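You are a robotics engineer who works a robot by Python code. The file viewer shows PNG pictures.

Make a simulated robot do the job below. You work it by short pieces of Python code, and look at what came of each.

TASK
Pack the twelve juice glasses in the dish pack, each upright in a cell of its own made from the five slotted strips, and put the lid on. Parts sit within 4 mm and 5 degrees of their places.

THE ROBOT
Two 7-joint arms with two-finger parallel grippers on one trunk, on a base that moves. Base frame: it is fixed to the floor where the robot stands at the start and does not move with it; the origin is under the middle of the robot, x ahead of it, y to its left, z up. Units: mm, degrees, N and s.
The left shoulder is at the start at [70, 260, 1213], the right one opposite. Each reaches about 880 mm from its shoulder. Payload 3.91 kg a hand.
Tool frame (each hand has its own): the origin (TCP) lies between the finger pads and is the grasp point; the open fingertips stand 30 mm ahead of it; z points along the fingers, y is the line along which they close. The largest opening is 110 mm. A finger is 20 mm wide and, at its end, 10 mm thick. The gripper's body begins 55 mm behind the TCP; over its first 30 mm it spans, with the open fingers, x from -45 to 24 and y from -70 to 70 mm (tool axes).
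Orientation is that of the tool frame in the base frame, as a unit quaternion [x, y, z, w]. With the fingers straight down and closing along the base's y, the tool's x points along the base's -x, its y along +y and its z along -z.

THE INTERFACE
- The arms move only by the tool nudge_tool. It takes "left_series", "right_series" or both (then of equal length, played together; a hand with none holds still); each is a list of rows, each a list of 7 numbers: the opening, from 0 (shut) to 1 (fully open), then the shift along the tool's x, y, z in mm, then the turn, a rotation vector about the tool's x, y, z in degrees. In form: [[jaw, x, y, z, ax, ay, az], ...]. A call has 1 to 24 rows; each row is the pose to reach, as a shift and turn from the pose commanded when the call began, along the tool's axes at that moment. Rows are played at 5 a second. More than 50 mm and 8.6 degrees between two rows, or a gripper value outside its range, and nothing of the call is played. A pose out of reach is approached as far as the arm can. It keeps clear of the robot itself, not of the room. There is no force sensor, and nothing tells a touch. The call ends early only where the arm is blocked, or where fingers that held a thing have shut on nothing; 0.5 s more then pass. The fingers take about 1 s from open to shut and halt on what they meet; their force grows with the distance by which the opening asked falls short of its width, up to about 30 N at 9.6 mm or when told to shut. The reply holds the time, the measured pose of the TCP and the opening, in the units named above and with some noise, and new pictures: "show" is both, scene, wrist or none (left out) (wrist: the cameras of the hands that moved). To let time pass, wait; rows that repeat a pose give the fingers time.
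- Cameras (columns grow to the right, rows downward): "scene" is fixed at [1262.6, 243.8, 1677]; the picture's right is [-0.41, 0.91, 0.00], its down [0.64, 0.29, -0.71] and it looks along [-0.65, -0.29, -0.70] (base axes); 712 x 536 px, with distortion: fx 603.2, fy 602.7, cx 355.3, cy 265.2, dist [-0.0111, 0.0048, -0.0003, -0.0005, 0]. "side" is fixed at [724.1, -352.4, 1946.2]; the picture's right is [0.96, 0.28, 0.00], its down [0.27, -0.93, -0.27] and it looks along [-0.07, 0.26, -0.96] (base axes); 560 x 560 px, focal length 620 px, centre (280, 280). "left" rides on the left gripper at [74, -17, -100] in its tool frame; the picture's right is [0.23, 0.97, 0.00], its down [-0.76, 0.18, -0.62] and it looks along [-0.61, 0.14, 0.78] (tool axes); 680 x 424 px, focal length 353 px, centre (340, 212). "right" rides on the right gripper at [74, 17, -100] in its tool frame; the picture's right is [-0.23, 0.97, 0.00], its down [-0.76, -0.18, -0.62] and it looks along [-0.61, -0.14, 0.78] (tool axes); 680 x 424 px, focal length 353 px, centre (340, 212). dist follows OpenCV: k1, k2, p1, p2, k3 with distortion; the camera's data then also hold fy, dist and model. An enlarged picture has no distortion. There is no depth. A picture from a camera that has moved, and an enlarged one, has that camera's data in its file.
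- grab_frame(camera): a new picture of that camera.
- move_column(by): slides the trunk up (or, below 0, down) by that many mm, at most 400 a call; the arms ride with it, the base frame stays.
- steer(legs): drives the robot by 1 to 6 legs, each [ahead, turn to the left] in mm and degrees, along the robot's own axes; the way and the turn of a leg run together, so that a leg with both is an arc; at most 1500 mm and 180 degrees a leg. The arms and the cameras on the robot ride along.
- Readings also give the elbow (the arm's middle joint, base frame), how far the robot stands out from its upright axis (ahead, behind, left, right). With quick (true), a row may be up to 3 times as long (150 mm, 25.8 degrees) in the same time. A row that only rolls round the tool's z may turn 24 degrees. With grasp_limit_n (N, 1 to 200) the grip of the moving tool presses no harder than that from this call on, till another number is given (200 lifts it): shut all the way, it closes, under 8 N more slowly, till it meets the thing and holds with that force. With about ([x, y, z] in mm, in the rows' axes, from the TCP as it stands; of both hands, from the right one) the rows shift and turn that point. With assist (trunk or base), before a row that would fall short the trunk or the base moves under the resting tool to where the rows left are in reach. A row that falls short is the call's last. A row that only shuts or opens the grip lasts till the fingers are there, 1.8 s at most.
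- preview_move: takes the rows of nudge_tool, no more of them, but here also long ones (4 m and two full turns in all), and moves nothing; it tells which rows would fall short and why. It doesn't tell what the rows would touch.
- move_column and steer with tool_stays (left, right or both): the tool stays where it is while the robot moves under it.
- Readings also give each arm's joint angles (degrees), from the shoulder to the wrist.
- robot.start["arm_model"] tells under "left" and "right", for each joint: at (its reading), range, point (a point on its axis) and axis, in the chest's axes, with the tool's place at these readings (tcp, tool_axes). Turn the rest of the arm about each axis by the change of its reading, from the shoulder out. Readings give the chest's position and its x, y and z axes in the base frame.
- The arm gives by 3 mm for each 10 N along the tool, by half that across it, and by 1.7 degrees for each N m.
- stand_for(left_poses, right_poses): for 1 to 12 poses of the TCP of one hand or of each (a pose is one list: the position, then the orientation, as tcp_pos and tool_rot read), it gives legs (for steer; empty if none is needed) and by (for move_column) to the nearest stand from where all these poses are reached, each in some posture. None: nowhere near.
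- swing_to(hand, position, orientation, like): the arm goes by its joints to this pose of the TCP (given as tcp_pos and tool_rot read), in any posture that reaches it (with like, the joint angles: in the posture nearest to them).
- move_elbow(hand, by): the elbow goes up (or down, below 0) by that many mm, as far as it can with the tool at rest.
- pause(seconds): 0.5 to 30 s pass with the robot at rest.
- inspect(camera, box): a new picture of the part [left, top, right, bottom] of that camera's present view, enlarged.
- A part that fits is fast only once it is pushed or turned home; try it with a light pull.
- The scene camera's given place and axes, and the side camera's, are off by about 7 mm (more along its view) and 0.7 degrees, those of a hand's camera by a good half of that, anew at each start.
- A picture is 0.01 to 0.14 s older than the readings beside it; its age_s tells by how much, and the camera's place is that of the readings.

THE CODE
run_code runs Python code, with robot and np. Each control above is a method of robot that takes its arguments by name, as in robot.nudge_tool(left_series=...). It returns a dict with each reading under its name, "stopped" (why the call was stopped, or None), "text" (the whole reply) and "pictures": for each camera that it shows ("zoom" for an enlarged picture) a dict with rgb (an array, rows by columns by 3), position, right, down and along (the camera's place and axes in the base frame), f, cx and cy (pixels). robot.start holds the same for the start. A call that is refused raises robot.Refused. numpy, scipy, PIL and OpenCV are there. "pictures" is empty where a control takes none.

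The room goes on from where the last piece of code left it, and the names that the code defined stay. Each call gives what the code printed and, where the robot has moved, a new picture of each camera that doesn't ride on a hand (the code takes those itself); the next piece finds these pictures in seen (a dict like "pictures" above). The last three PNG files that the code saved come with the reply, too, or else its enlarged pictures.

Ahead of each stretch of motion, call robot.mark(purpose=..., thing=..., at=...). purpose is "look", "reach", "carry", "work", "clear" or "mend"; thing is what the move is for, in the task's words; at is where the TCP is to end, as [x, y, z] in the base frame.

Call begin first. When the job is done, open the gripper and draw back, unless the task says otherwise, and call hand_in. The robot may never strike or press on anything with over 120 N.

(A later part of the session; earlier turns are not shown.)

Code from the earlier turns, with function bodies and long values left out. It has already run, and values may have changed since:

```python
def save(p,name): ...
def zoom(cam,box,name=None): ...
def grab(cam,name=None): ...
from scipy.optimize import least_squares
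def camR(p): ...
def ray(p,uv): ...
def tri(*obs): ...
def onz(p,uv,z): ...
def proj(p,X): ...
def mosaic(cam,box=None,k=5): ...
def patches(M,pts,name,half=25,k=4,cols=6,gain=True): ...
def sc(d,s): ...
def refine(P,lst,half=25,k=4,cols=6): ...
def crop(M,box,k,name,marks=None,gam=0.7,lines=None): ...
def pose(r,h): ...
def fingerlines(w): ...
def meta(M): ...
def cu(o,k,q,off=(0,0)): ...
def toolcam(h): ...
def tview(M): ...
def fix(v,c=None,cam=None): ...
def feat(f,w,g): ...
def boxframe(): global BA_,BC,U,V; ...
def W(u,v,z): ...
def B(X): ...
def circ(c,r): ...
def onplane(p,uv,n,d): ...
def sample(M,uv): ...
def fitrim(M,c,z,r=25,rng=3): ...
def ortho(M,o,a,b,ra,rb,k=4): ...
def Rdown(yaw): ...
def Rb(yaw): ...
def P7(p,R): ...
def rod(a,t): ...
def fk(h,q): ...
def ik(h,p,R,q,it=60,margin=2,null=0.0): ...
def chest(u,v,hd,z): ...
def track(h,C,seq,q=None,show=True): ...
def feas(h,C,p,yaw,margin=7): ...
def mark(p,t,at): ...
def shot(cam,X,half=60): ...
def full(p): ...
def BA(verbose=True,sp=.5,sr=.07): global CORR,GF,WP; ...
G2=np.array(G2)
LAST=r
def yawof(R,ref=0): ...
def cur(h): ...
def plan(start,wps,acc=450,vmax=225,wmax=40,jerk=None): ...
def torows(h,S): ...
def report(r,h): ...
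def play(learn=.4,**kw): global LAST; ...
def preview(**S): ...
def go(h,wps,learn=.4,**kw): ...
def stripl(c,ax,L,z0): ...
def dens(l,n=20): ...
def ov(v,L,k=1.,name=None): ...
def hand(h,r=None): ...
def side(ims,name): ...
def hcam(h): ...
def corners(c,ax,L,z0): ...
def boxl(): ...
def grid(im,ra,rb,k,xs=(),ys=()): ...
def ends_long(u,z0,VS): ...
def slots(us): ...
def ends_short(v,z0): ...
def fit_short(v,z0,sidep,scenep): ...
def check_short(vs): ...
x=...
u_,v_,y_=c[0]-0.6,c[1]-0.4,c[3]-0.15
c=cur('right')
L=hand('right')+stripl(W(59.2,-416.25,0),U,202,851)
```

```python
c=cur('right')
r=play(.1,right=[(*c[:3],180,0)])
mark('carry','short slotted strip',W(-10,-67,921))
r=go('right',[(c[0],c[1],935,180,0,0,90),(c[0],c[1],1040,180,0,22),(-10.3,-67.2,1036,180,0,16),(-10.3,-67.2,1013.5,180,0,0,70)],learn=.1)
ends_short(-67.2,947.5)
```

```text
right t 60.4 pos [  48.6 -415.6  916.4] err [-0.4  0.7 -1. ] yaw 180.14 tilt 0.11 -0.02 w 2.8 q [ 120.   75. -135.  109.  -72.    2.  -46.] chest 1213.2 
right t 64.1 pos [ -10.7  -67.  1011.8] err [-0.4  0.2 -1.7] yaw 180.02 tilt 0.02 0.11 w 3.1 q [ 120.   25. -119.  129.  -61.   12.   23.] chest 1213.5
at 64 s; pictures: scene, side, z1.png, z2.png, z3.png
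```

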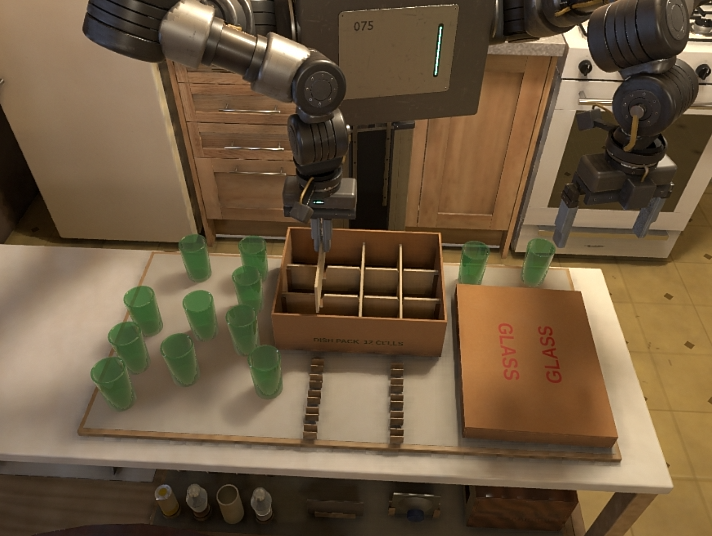

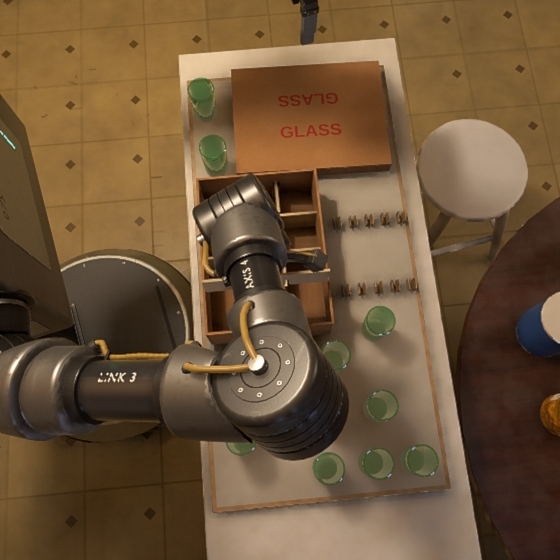

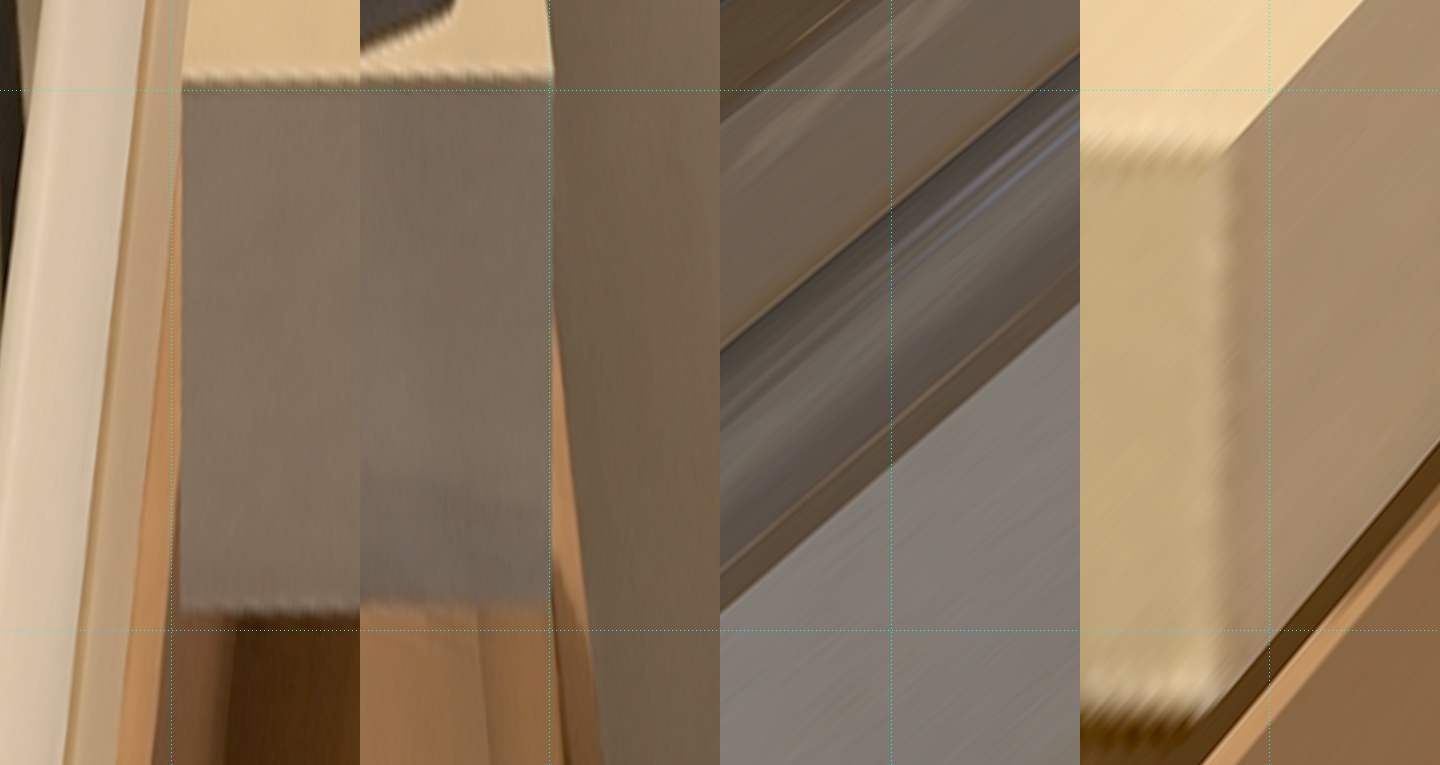

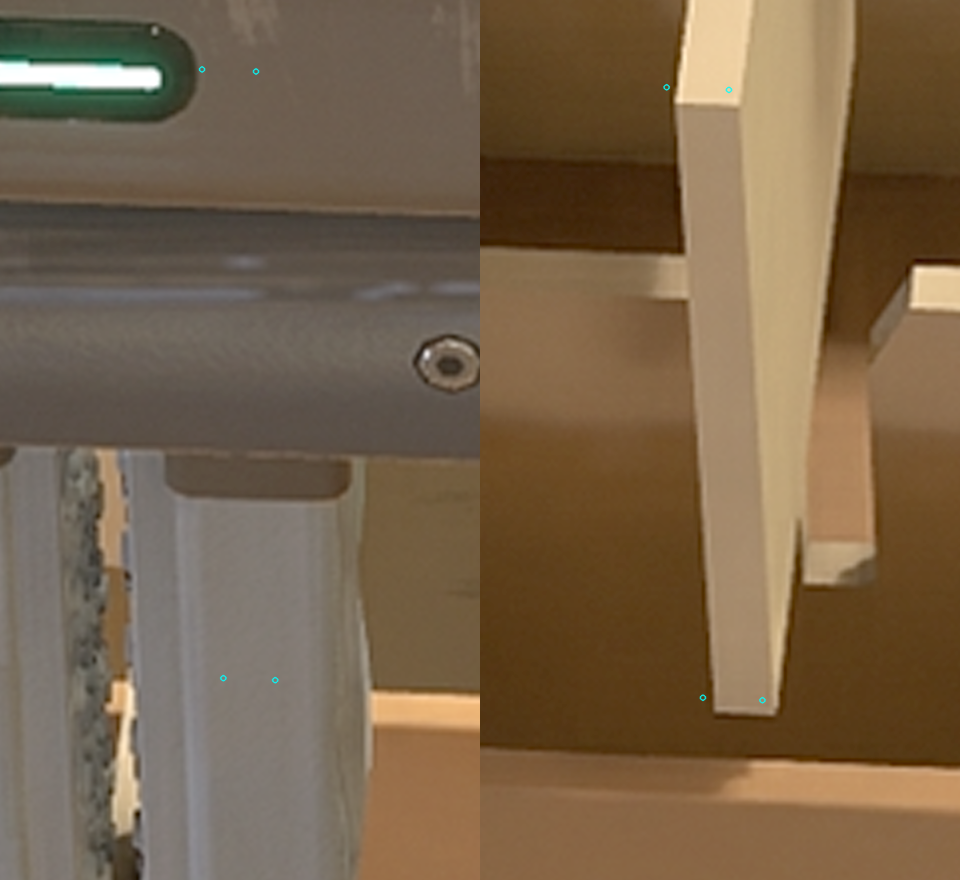

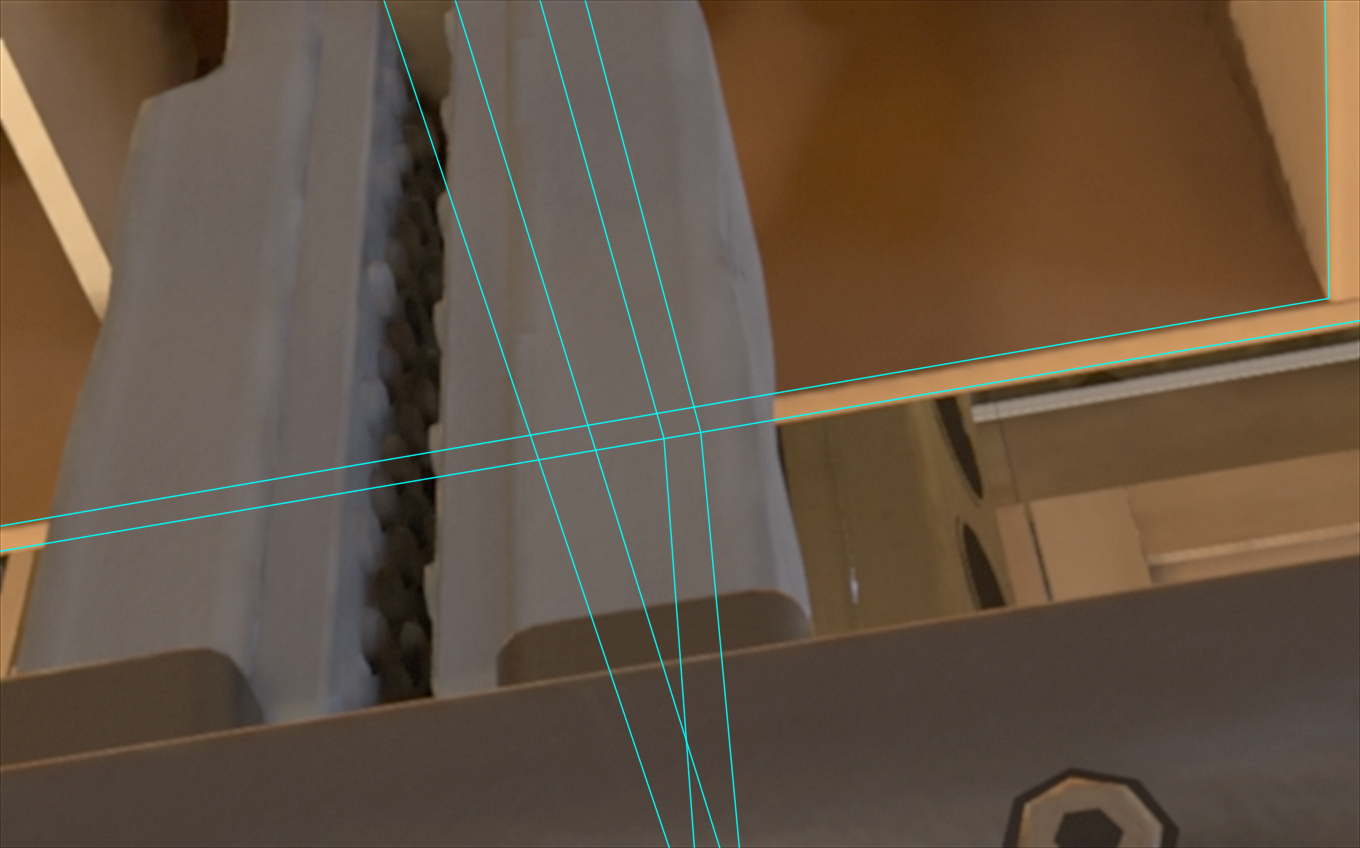

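```python
x=fit_short(-67.2,947.5,{'m-t':(182,80),'m-b':(180,611),'p-t':(554,77),'p-b':(551,604)},{'p-t':(676,103),'p+t':(740,107),'p-b':(715,712),'p+b':(777,715)})
c=cur('right');u_,v_,y_=c[0]-0.5,c[1]-0.9,c[3]
r=go('right',[(u_,v_,c[2]-1.5,y_,0,0,12),(u_,v_,c[2]-8,y_,0,0,20),(u_,v_,985,y_,0,0,60),(u_,v_,920.5,y_,0,0,45)],learn=0)
check_short([-68,0,68])
```

```text
du dv dz, rot u v z [0.88, 0.5, -0.38, 0.23, 0.14, 0.09] sd [0.11, 0.11, 0.25, 0.1, 0.11, 0.05] res [-0.7  0.  -0.2  0.   0.2 -0.3  0.4  0.   0.1  0.2 -0.3 -0.1  0.2  0.2 -0.3  0. ]
right t 67.0 pos [-11.9 -68.4 921.8] err [-1.  -0.3  1.3] yaw 180.02 tilt 0.02 0.11 w 3.1 q [ 108.   23. -124.  126.  -58.   -1.   21.] chest 1212.8
at 67 s; pictures: scene, side, z1.png
```

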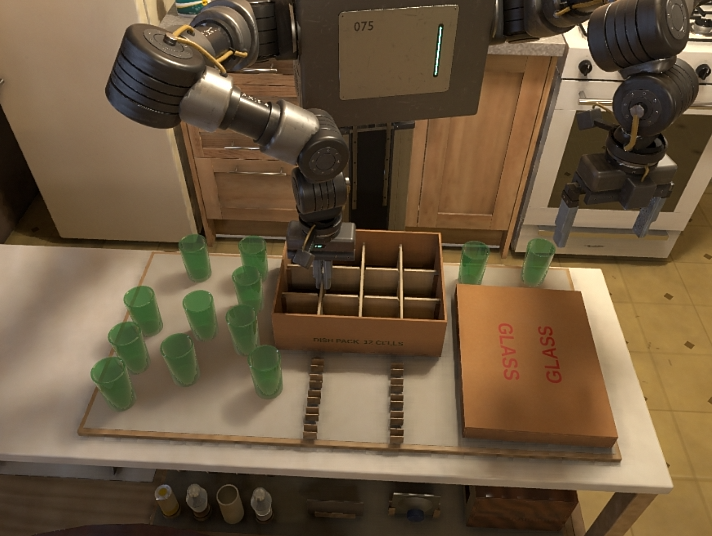

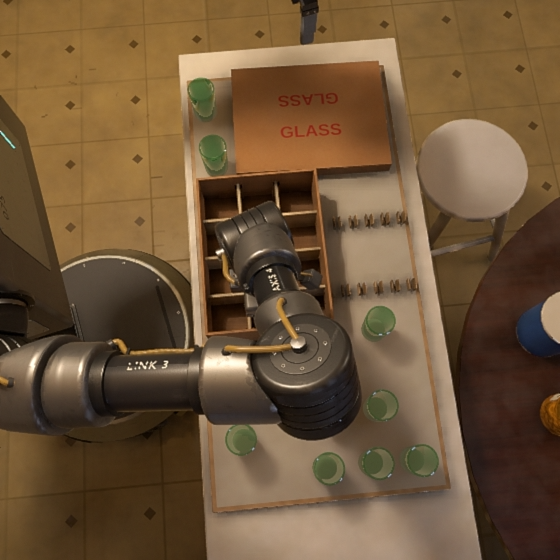

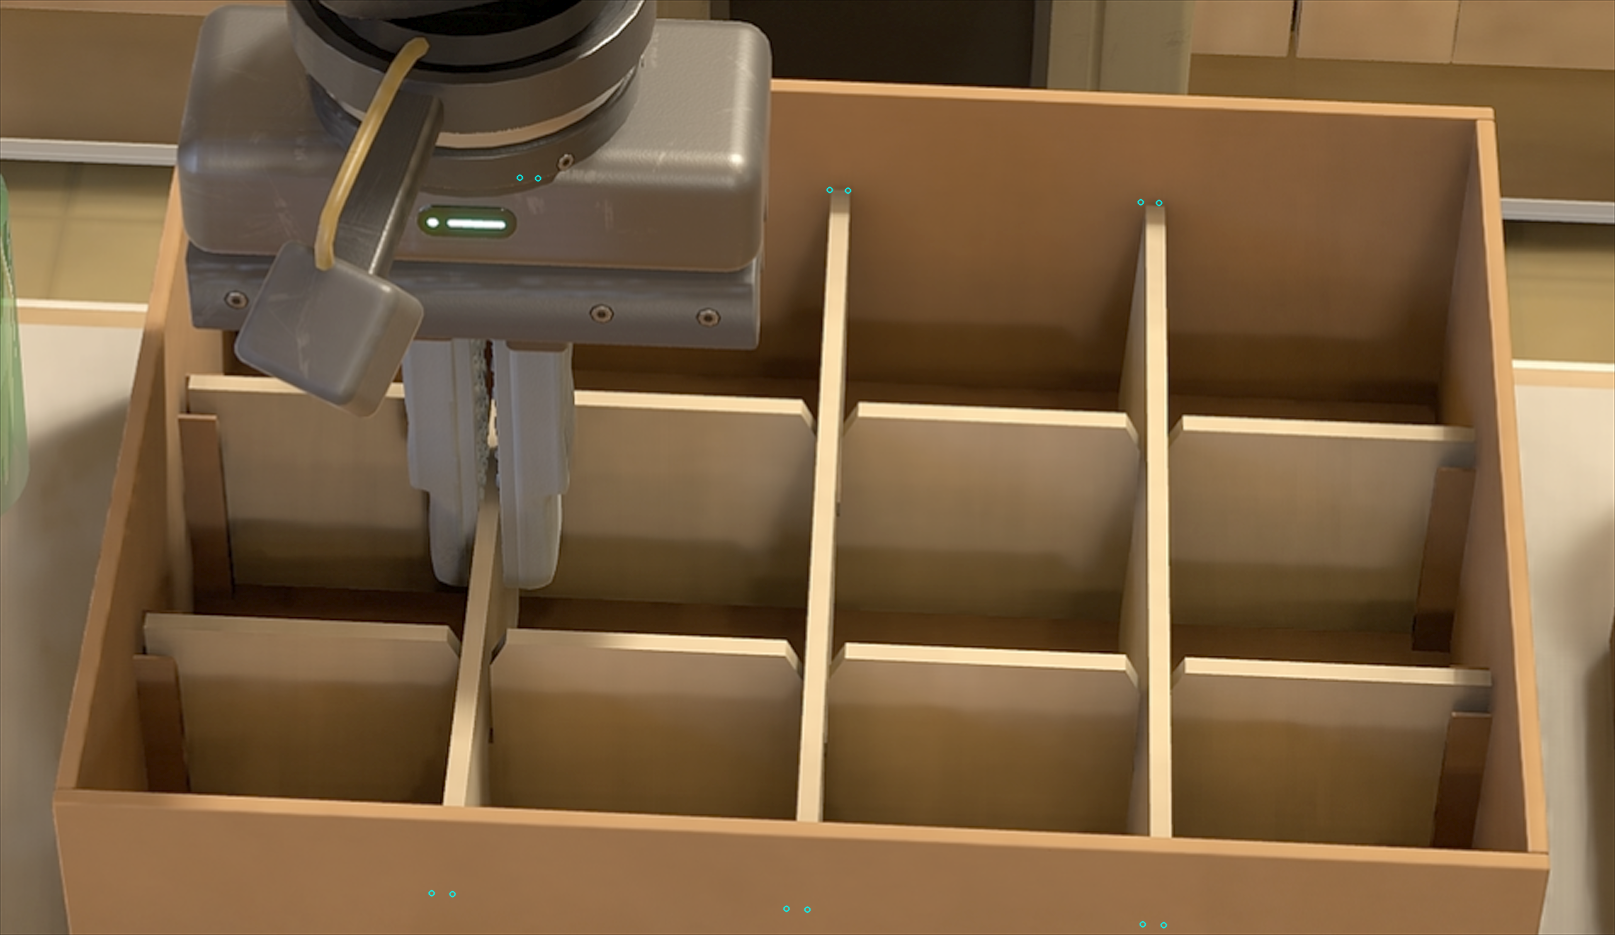

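```python
LEFTG=set(range(12));ZP=945.6;OPEN=68
def clearance(i,yaw,w=OPEN):
    a=np.radians(yaw);ex=-np.array([np.cos(a),np.sin(a)]);ey=np.array([-np.sin(a),np.cos(a)])
    P=np.array([G2[i,:2]+ex*x+ey*s*(w/2+y) for x in(-10,-5,0,5,10) for y in(0,10) for s in(-1,1)])
    d=[np.linalg.norm(P-G2[j,:2],axis=1).min()-25 for j in LEFTG if j!=i]
    d.append(np.linalg.norm(np.maximum(np.abs(P)-[106,140],0),axis=1).min()-4);return min(d)
for i in range(12): print(i,[(y,round(clearance(i,y))) for y in range(90,270,15)])
def reach(h,i,yaw,zt=992):
    c=cur(h);g=G2[i];assert clearance(i,yaw)>7
    mark('reach','juice glass',W(g[0],g[1],ZP))
    r=go(h,[(c[0],c[1],zt+8,c[3],c[4],20,150),(g[0],g[1],zt+4,yaw,OPEN,22),(g[0],g[1],ZP,yaw,OPEN,0,80)],learn=.1)
    return r
c=cur('right')
mark('clear','short slotted strip',W(*c[:3]))
r=play(0,right=[(*c[:4],20)])
r=reach('right',4,135)
def glassl(c): return [circ(c,24.9)]
def pickview(h,i):
    L=hand(h)+glassl(W(*G2[i]));side([ov(shot('scene',W(*G2[i]),60),L),ov(hcam(h),L,1.27)],'z2.png')
pickview('right',4)
```

```text
0 [(90, 74), (105, 71), (120, 61), (135, 50), (150, 43), (165, 39), (180, 40), (195, 39), (210, 41), (225, 49), (240, 59), (255, 69)]
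1 [(90, 8), (105, 7), (120, 10), (135, 18), (150, 13), (165, 11), (180, 12), (195, 11), (210, 13), (225, 18), (240, 13), (255, 7)]
2 [(90, 8), (105, 7), (120, 10), (135, 15), (150, 10), (165, 8), (180, 9), (195, 8), (210, 10), (225, 15), (240, 13), (255, 7)]
3 [(90, 21), (105, 21), (120, 22), (135, 14), (150, 8), (165, 0), (180, 2), (195, 0), (210, 2), (225, 7), (240, 15), (255, 21)]
4 [(90, 29), (105, 25), (120, 26), (135, 25), (150, 28), (165, 36), (180, 46), (195, 53), (210, 43), (225, 36), (240, 31), (255, 29)]
5 [(90, 24), (105, 24), (120, 22), (135, 14), (150, 12), (165, 12), (180, 12), (195, 18), (210, 24), (225, 25), (240, 24), (255, 24)]
6 [(90, 24), (105, 24), (120, 30), (135, 25), (150, 20), (165, 21), (180, 20), (195, 23), (210, 30), (225, 31), (240, 25), (255, 24)]
7 [(90, 9), (105, 8), (120, 12), (135, 21), (150, 32), (165, 29), (180, 30), (195, 30), (210, 33), (225, 22), (240, 12), (255, 8)]
8 [(90, 0), (105, 0), (120, 5), (135, 16), (150, 20), (165, 21), (180, 20), (195, 23), (210, 24), (225, 13), (240, 4), (255, -1)]
9 [(90, 0), (105, 0), (120, 5), (135, 16), (150, 26), (165, 35), (180, 36), (195, 33), (210, 24), (225, 13), (240, 4), (255, -1)]
10 [(90, 49), (105, 39), (120, 28), (135, 21), (150, 16), (165, 14), (180, 15), (195, 14), (210, 16), (225, 21), (240, 28), (255, 38)]
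11 [(90, 86), (105, 85), (120, 75), (135, 65), (150, 56), (165, 51), (180, 51), (195, 50), (210, 51), (225, 57), (240, 66), (255, 77)]
right t 67.6 pos [-10.4 -68.1 920.9] err [0.4 0.  0.4] yaw 180.02 tilt 0.00 0.00 w 19.9 q [ 108.   23. -124.  126.  -58.   -1.   21.] chest 1212.7 
right t 70.9 pos [ 183.7 -138.9  944.2] err [-0.3  0.8 -1.4] yaw 134.92 tilt -0.13 0.22 w 67.7 q [ 107.   29. -126.   86.  -63.   17.   24.] chest 1213.6
at 71 s; pictures: scene, side, z2.png
```

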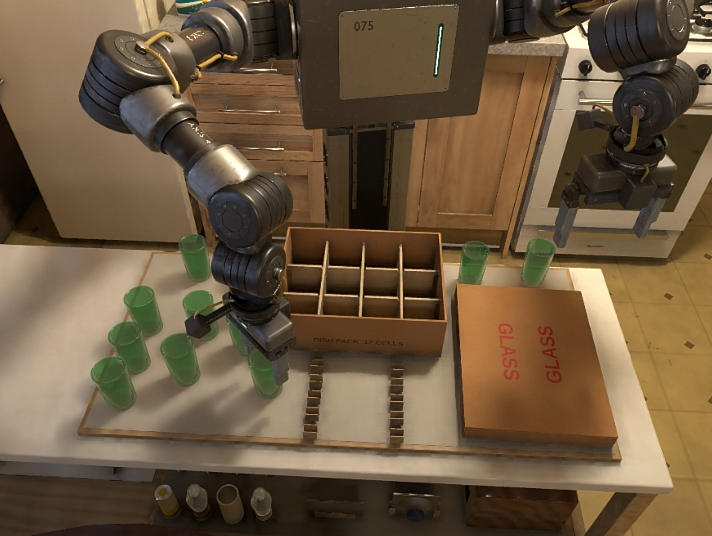

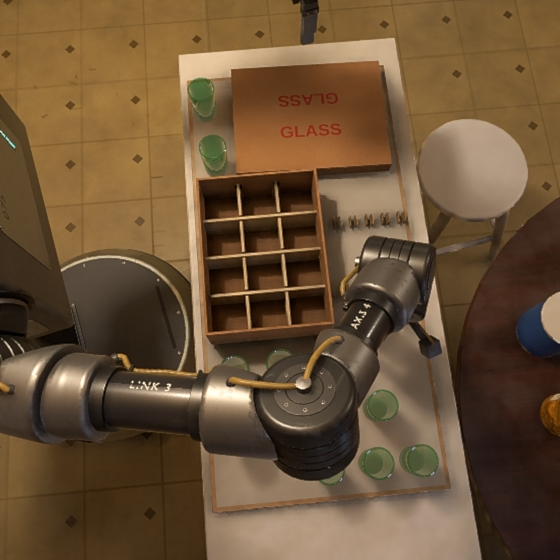

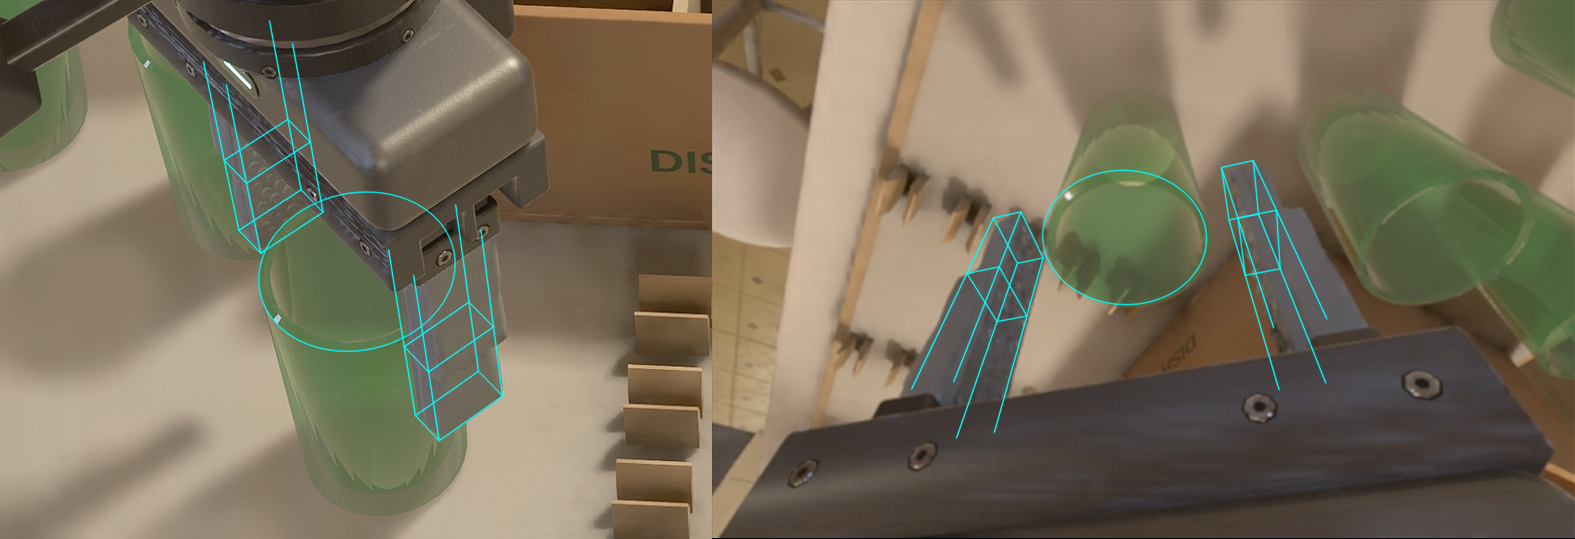

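```python
def carry(h,i,cell,yaw,zc=1056,zh=977):
    c=cur(h);play(.1,**{h:[(*c[:4],0)]},grasp_limit_n=15);LEFTG.discard(i)
    assert 45<LAST[h+'_gripper_width']<52
    mark('carry','juice glass',W(cell[0],cell[1],ZP+4))
    return go(h,[(c[0],c[1],zc,c[3],0,22,150),(cell[0],cell[1],zc,yaw,0,18),(cell[0],cell[1],zh,yaw,0,0,90)],learn=.1)
def rimpts(M,c,r,rng):
    rs=np.arange(r-rng,r+rng,.1);P=[]
    for t in np.linspace(0,2*np.pi,120,endpoint=False):
        d=np.array([np.cos(t),np.sin(t),0]);s=sample(M,proj(M,c+rs[:,None]*d))
        g=(s[:,0]-s[:,1])/(s[:,0]+s[:,1]+1);k=5;e=np.convolve(g,[1]*k+[0]+[-1]*k,'valid')/k;j=np.argmax(e)
        if e[j]>.03 and g[max(j-2,0):j+2].mean()<0.03: P.append(proj(M,c+d*rs[k+j])[0])
    return np.array(P)
def rim3d(views,c0,zs=1.0,rng=4.5):
    c=np.array(c0,float)
    for it in range(3):
        PP=[rimpts(M,c,24.9,rng if it==0 else 2) for M in views]
        RR=[(np.array(M['position']),np.array([ray(M,q)[1] for q in P])) for M,P in zip(views,PP) if len(P)>8]
        def res(x):
            out=[]
            for o,d in RR:
                X=o+d*((x[2]-o[2])/d[:,2])[:,None];out.append(np.hypot(X[:,0]-x[0],X[:,1]-x[1])-24.9)
            return np.r_[np.concatenate(out),np.full(25,(x[2]-c0[2])/zs*.08)]
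        best=None
        for st in([(0,0)] if it else [(a,b) for a in(-2,0,2) for b in(-2,0,2)]):
            s=least_squares(res,c+[*st,0],loss='cauchy',f_scale=.25)
            if best is None or s.cost<best.cost:best=s
        c=best.x
    return c,int((np.abs(best.fun[:-25])<.4).sum()),[len(P) for P in PP]
def gridl(): return [np.array([W(u+s,-135,915),W(u+s,135,915)]) for u in(-34,34) for s in(-2,2)]+[np.array([W(-101,v+s,915),W(101,v+s,915)]) for v in(-67,1,69) for s in(-2,2)]
def hover(h):
    c=cur(h);X=W(c[0],c[1],c[2]-ZP+932.6)
    vs=[shot('scene',X,60),shot('side',X,47)];hv=hcam(h)
    try: g,n,m=rim3d([fix(v) for v in vs],X)
    except Exception as e: g,n,m=X,0,str(e)
    g2,n2,m2=rim3d([fix(shot(h,X,110))],X,3)
    p,R=pose(LAST,h)
    print('rim fixed cams',B(g),'off',B(g)-B(X),n,m,'| hand cam off',B(g2)-B(X),'in tool',R.T@(g2-p),n2)
    L=glassl(g)+boxl();side([ov(vs[0],L+hand(h)),ov(hv,glassl(g2)+boxl()+gridl(),1.5)],'z1.png')
    return B(g)-B(X)
r=carry('right',4,(0,34.3),135);off=hover('right')
```

```text
right t 72.3 pos [ 183.3 -138.3  944.8] err [-0.7  1.3 -0.7] yaw 134.92 tilt -0.13 0.22 w 49.0 q [ 107.   29. -126.   85.  -63.   18.   24.] chest 1213.7 
right t 76.0 pos [ -0.3  34.7 975.9] err [-0.3  0.4 -1.1] yaw 134.81 tilt 0.06 0.10 w 49.0 q [ 110.   11. -112.  114.  -65.   11.   69.] chest 1214.2 
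rim fixed cams [  0.4  33.8 963.9] off [ 0.4 -0.5  0.1] 56 [61, 2] | hand cam off [ 0.7 -1.2  2.6] in tool [1.8 0.4 9.4] 97
at 76 s; pictures: scene, side, z1.png
```

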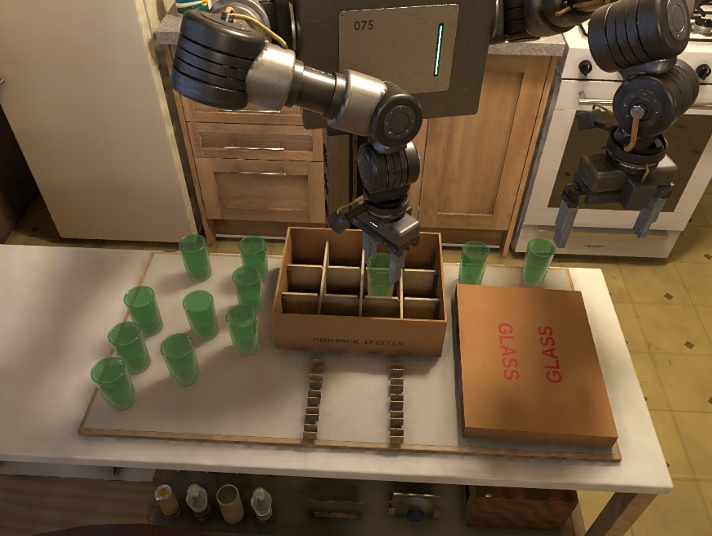

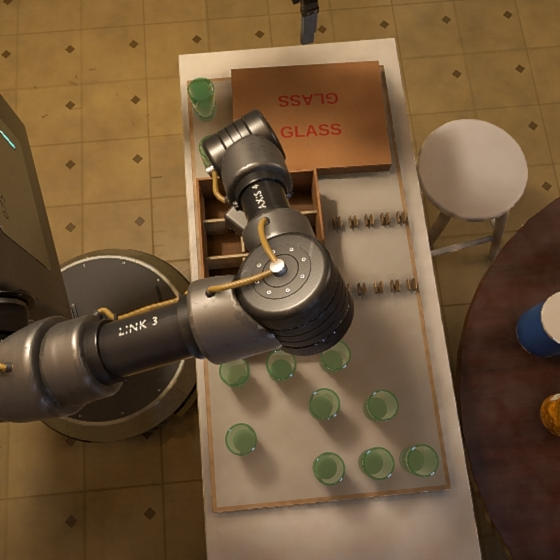

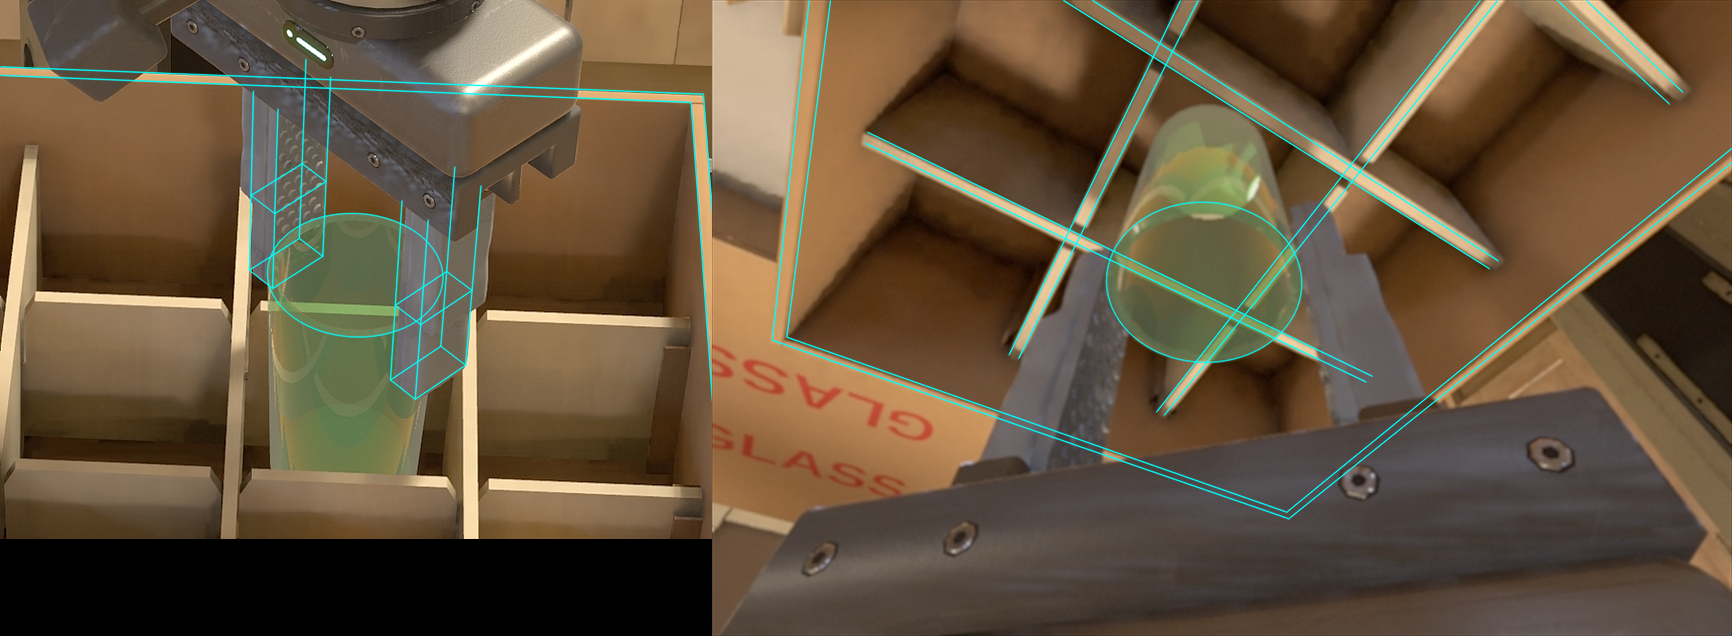

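```python
PLACED=[]
def setdown(h,cell,off,w=55,nominal=None):
    c=cur(h);u_,v_=cell[0]-off[0],cell[1]-off[1]
    go(h,[(u_,v_,c[2]-5,c[3],0,0,40),(u_,v_,ZP+9,c[3],0,0,50),(u_,v_,ZP+3.2,c[3],0,0,18)],learn=0)
    mark('clear','juice glass',W(u_,v_,ZP+3.2))
    play(0,**{h:[(u_,v_,ZP+3.2,c[3],w)]});PLACED.append(nominal or cell)
def checkplaced(n=1,pic=True):
    for cell in PLACED[-n:]:
        X=W(cell[0],cell[1],936.6);vs=[shot('scene',X,60),shot('side',X,47)]
        try: g,k,m=rim3d([fix(v) for v in vs],X,.3);print('placed',cell,B(g),k,m)
        except Exception as e: g=X;print('hidden',cell)
    if pic: side([ov(v,glassl(g)+boxl()) for v in vs],'z3.png')
setdown('right',(0,34.3),off*.7)
r=reach('right',3,135);checkplaced();pickview('right',3)
```

```text
right t 77.3 pos [  0.7  35.4 950.1] err [1.  0.7 1.3] yaw 134.81 tilt 0.00 0.00 w 49.0 q [ 107.   10. -115.  113.  -64.    8.   69.] chest 1214.1 
right t 78.5 pos [  0.7  35.7 950.5] err [1.  1.  1.7] yaw 134.81 tilt 0.00 0.00 w 55.0 q [ 107.   10. -115.  113.  -64.    8.   69.] chest 1214.1 
right t 81.5 pos [ 103.6 -188.3  944.5] err [ 0.5  1.2 -1.1] yaw 134.81 tilt -0.22 -0.13 w 68.2 q [ 111.   41. -125.  108.  -65.    8.   32.] chest 1214.1 
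placed (0, 34.3) [  1.2  33.7 937. ] 183 [92, 115]
at 81 s; pictures: scene, side, z3.png, z2.png
```

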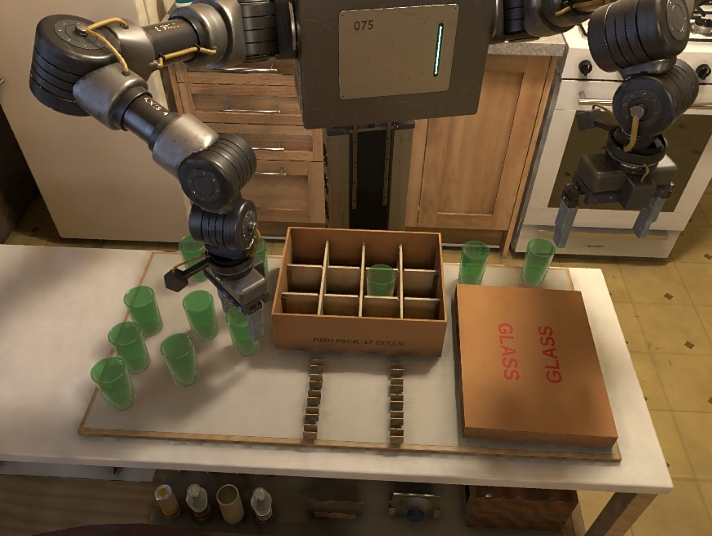

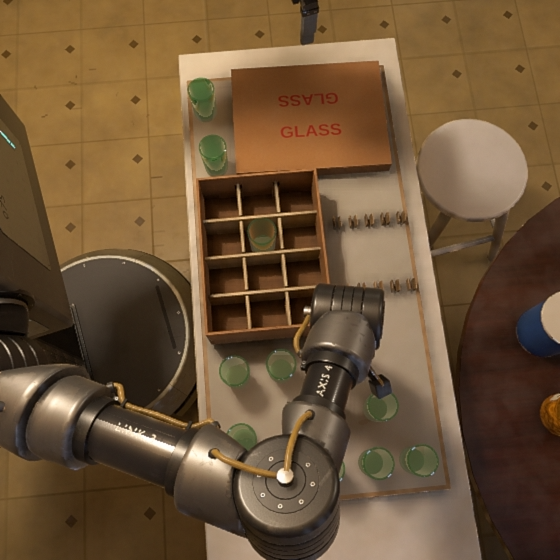

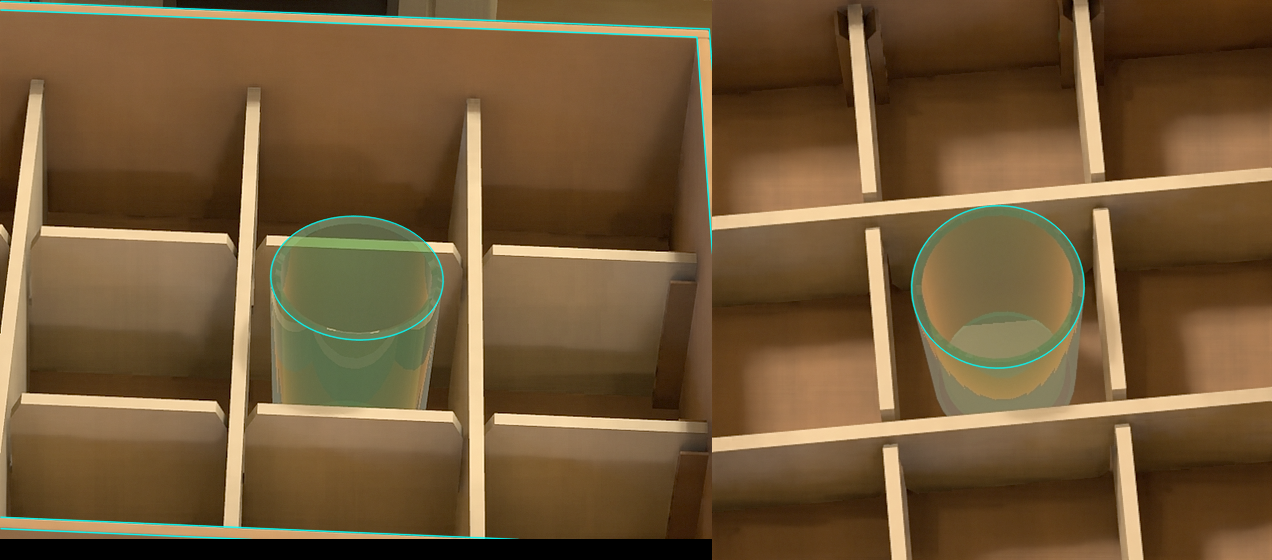

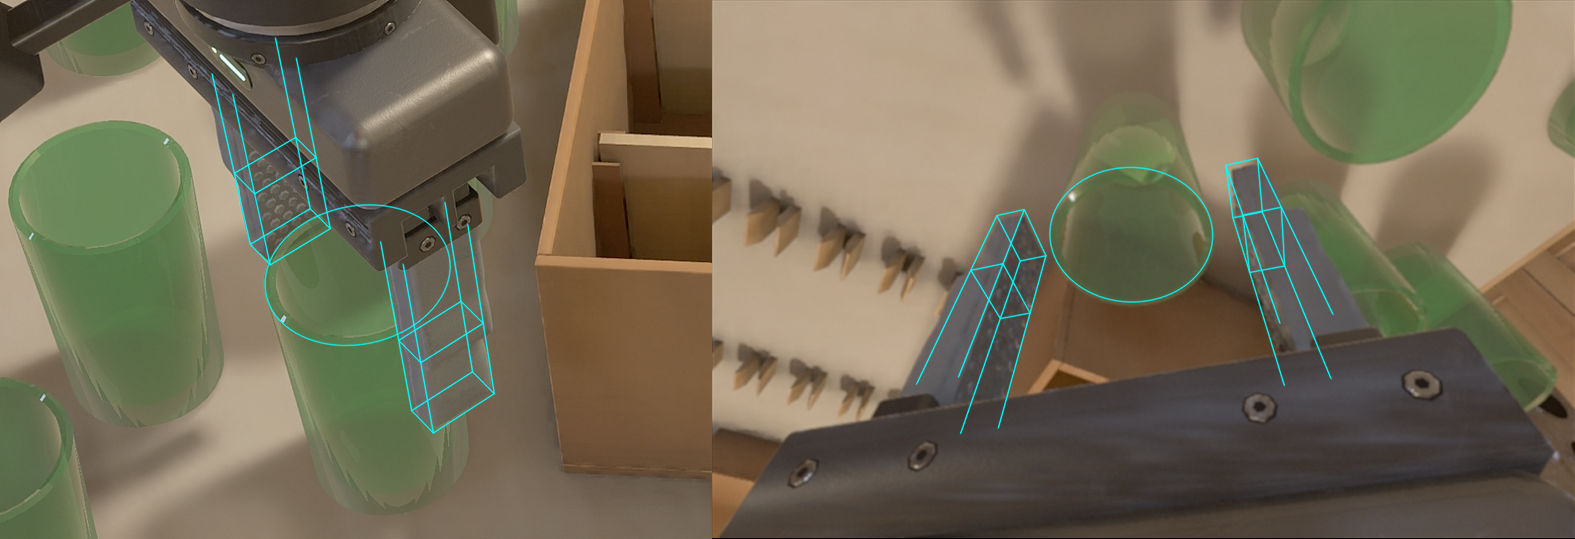

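```python
r=carry('right',3,(67,101),135);off=hover('right')
```

```text
right t 82.6 pos [ 103.3 -188.3  944.9] err [ 0.2  1.1 -0.6] yaw 134.81 tilt -0.32 -0.07 w 49.0 q [ 112.   41. -127.  108.  -64.    9.   32.] chest 1213.1 
right t 86.4 pos [ 66.6 101.7 978.7] err [-0.4  0.7  1.7] yaw 134.81 tilt -0.25 0.03 w 48.9 q [ 108.    2. -115.   89.  -66.   19.   55.] chest 1213.0 
rim fixed cams [ 65.8 101.1 964.5] off [-1.2  0.   0.3] 60 [64, 0] | hand cam off [-0.3  1.   2.3] in tool [-0.1 -0.3 12.2] 98
at 86 s; pictures: scene, side, z1.png
```

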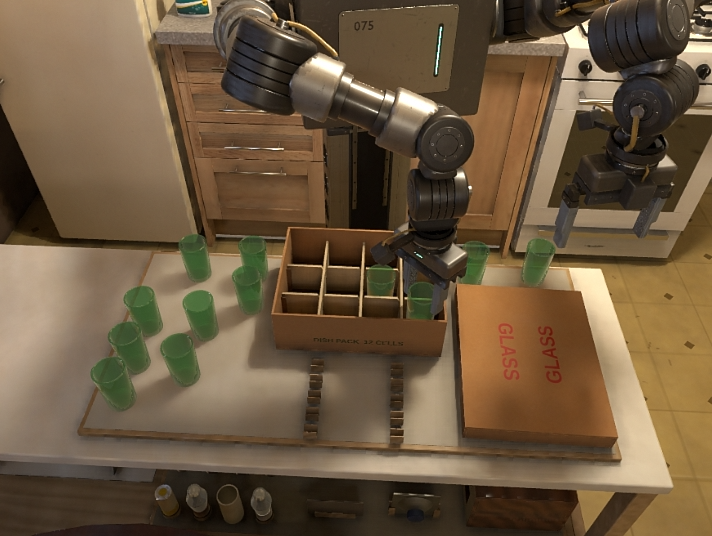

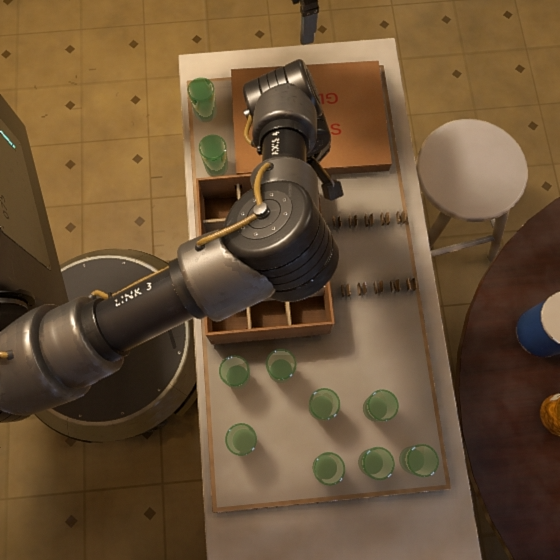

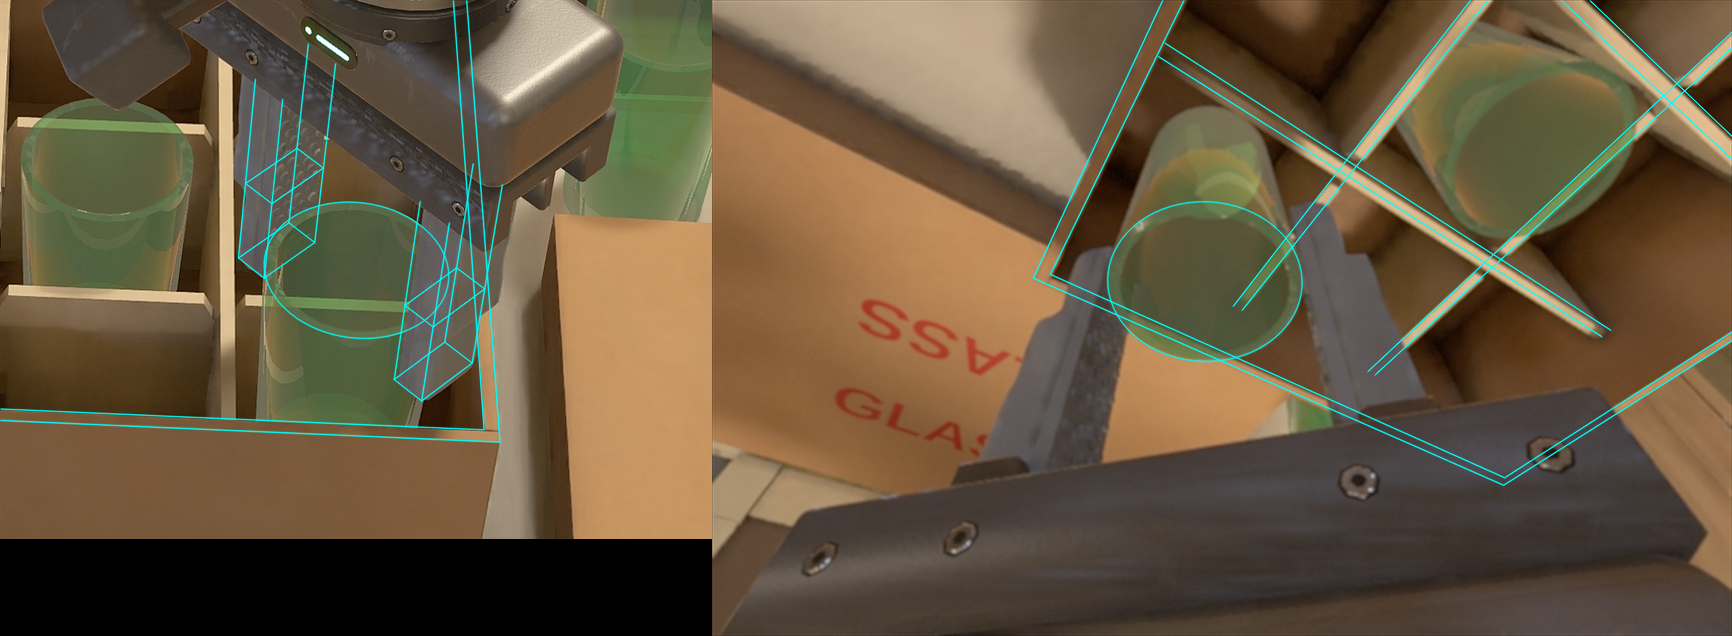

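```python
setdown('right',(67.7,101.7),np.array([-.5,.2]),53.5,(68,102))
r=reach('right',9,140);checkplaced();pickview('right',9)
```

```text
right t 87.7 pos [ 68.  102.1 948.8] err [-0.2  0.6 -0. ] yaw 134.81 tilt -0.16 -0.03 w 48.9 q [ 105.    1. -116.   88.  -65.   16.   55.] chest 1213.0 
right t 88.7 pos [ 67.7 102.4 948.7] err [-0.5  0.9 -0.1] yaw 134.81 tilt 0.06 0.10 w 54.5 q [ 105.    1. -116.   88.  -65.   16.   55.] chest 1213.0 
right t 92.9 pos [ 219.7 -367.   946.5] err [0.5 0.4 0.9] yaw 139.70 tilt 0.10 -0.06 w 67.7 q [ 106.   47. -128.   67.  -70.   20.  -17.] chest 1212.7 
placed (68, 102) [ 69.2 101.6 936.9] 166 [86, 113]
at 93 s; pictures: scene, side, z3.png, z2.png
```

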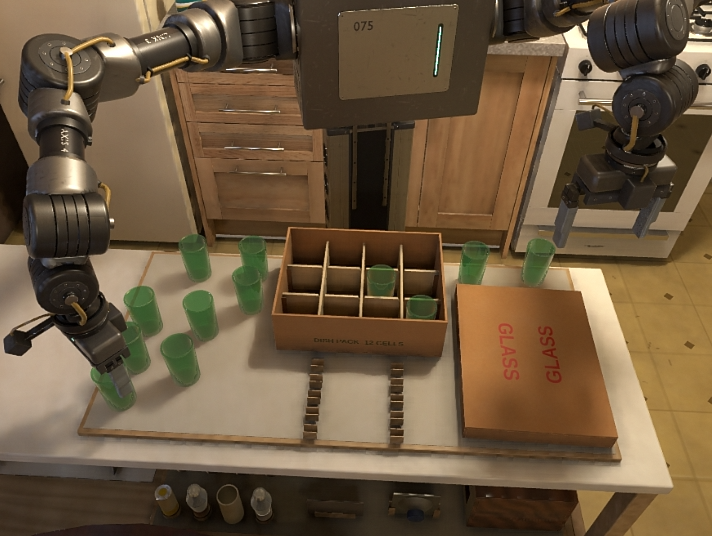

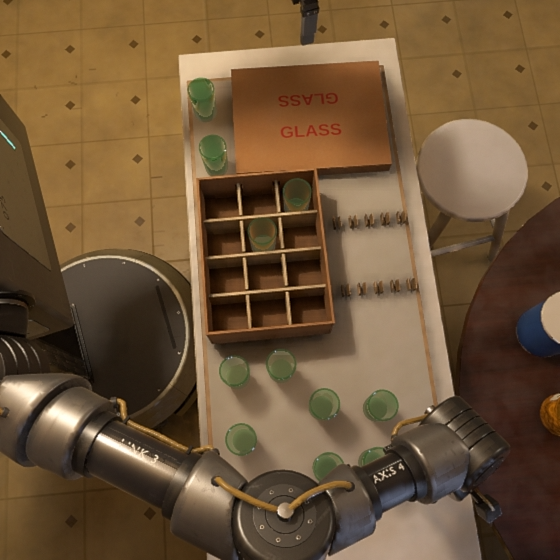

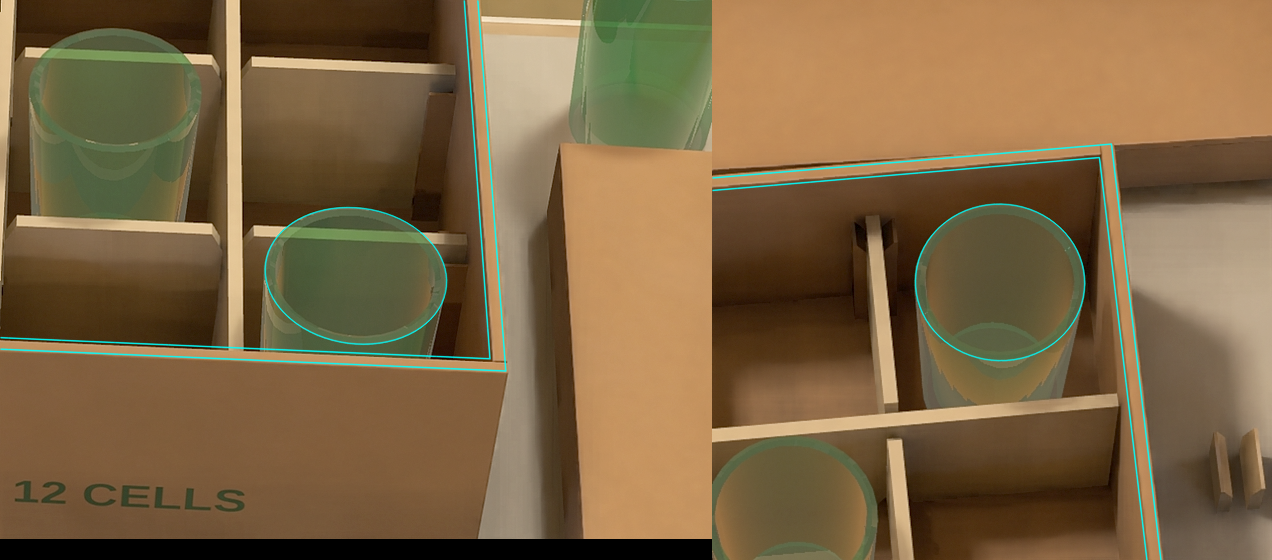

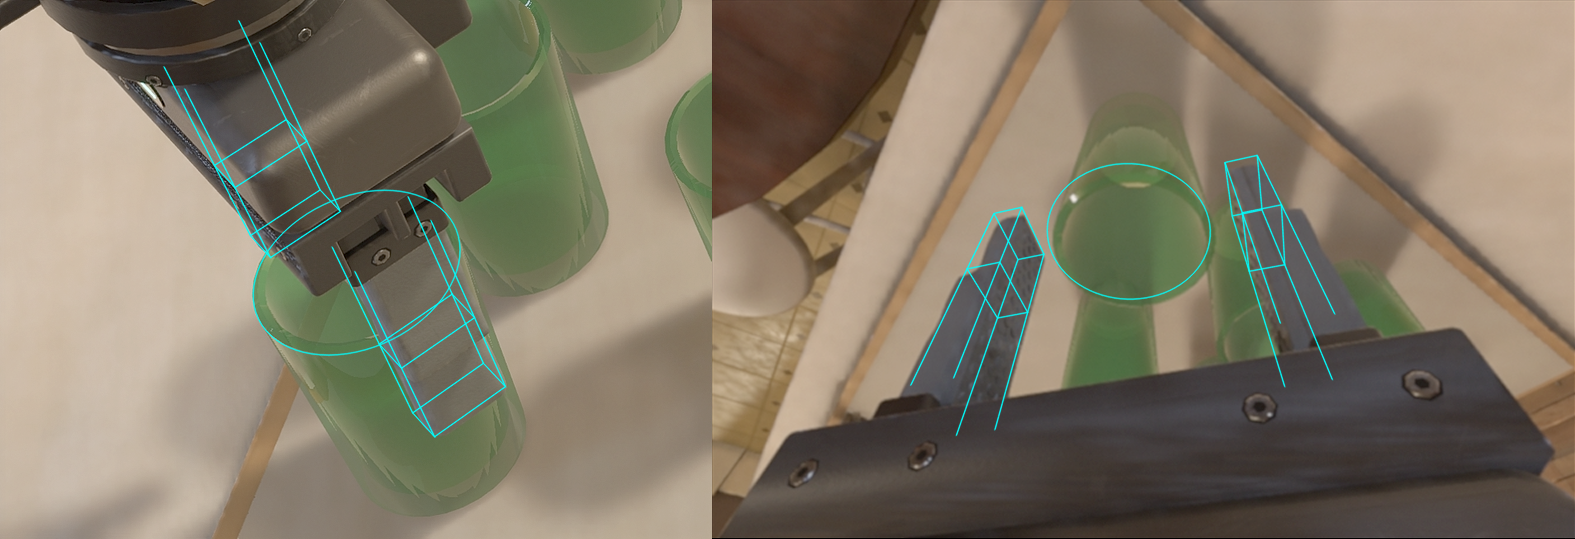

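```python
def canreach(h,S):
    r=robot.preview_move(**{h+'_series':torows(h,S)});ok=r['text'].startswith('every row')
    if not ok: print(r['text'][:900])
    return ok
def cancarry(h,cell,yaw,zc=1056):
    c=cur(h);return canreach(h,[(c[0],c[1],zc,c[3],0),(cell[0],cell[1],zc,yaw,0),(cell[0],cell[1],948,yaw,0)])
assert cancarry('right',(67.3,-101.3),135)
r=carry('right',9,(67.3,-101.3),135);off=hover('right')
```

```text
right t 94.4 pos [ 219.3 -367.6  946.1] err [ 0.1 -0.3  0.4] yaw 140.04 tilt 0.00 0.00 w 47.7 q [ 106.   47. -128.   67.  -70.   20.  -18.] chest 1212.7 
right t 98.3 pos [  66.8 -101.6  977.2] err [-0.5 -0.3  0.2] yaw 135.28 tilt 0.22 0.13 w 47.7 q [ 113.   31. -120.  114.  -66.   10.   48.] chest 1211.9 
rim fixed cams [  66.9 -100.7  964.1] off [-0.3  0.6  0.1] 41 [47, 4] | hand cam off [-0.9 -0.   1.4] in tool [-0.5  0.2 11.8] 91
at 98 s; pictures: scene, side, z1.png
```

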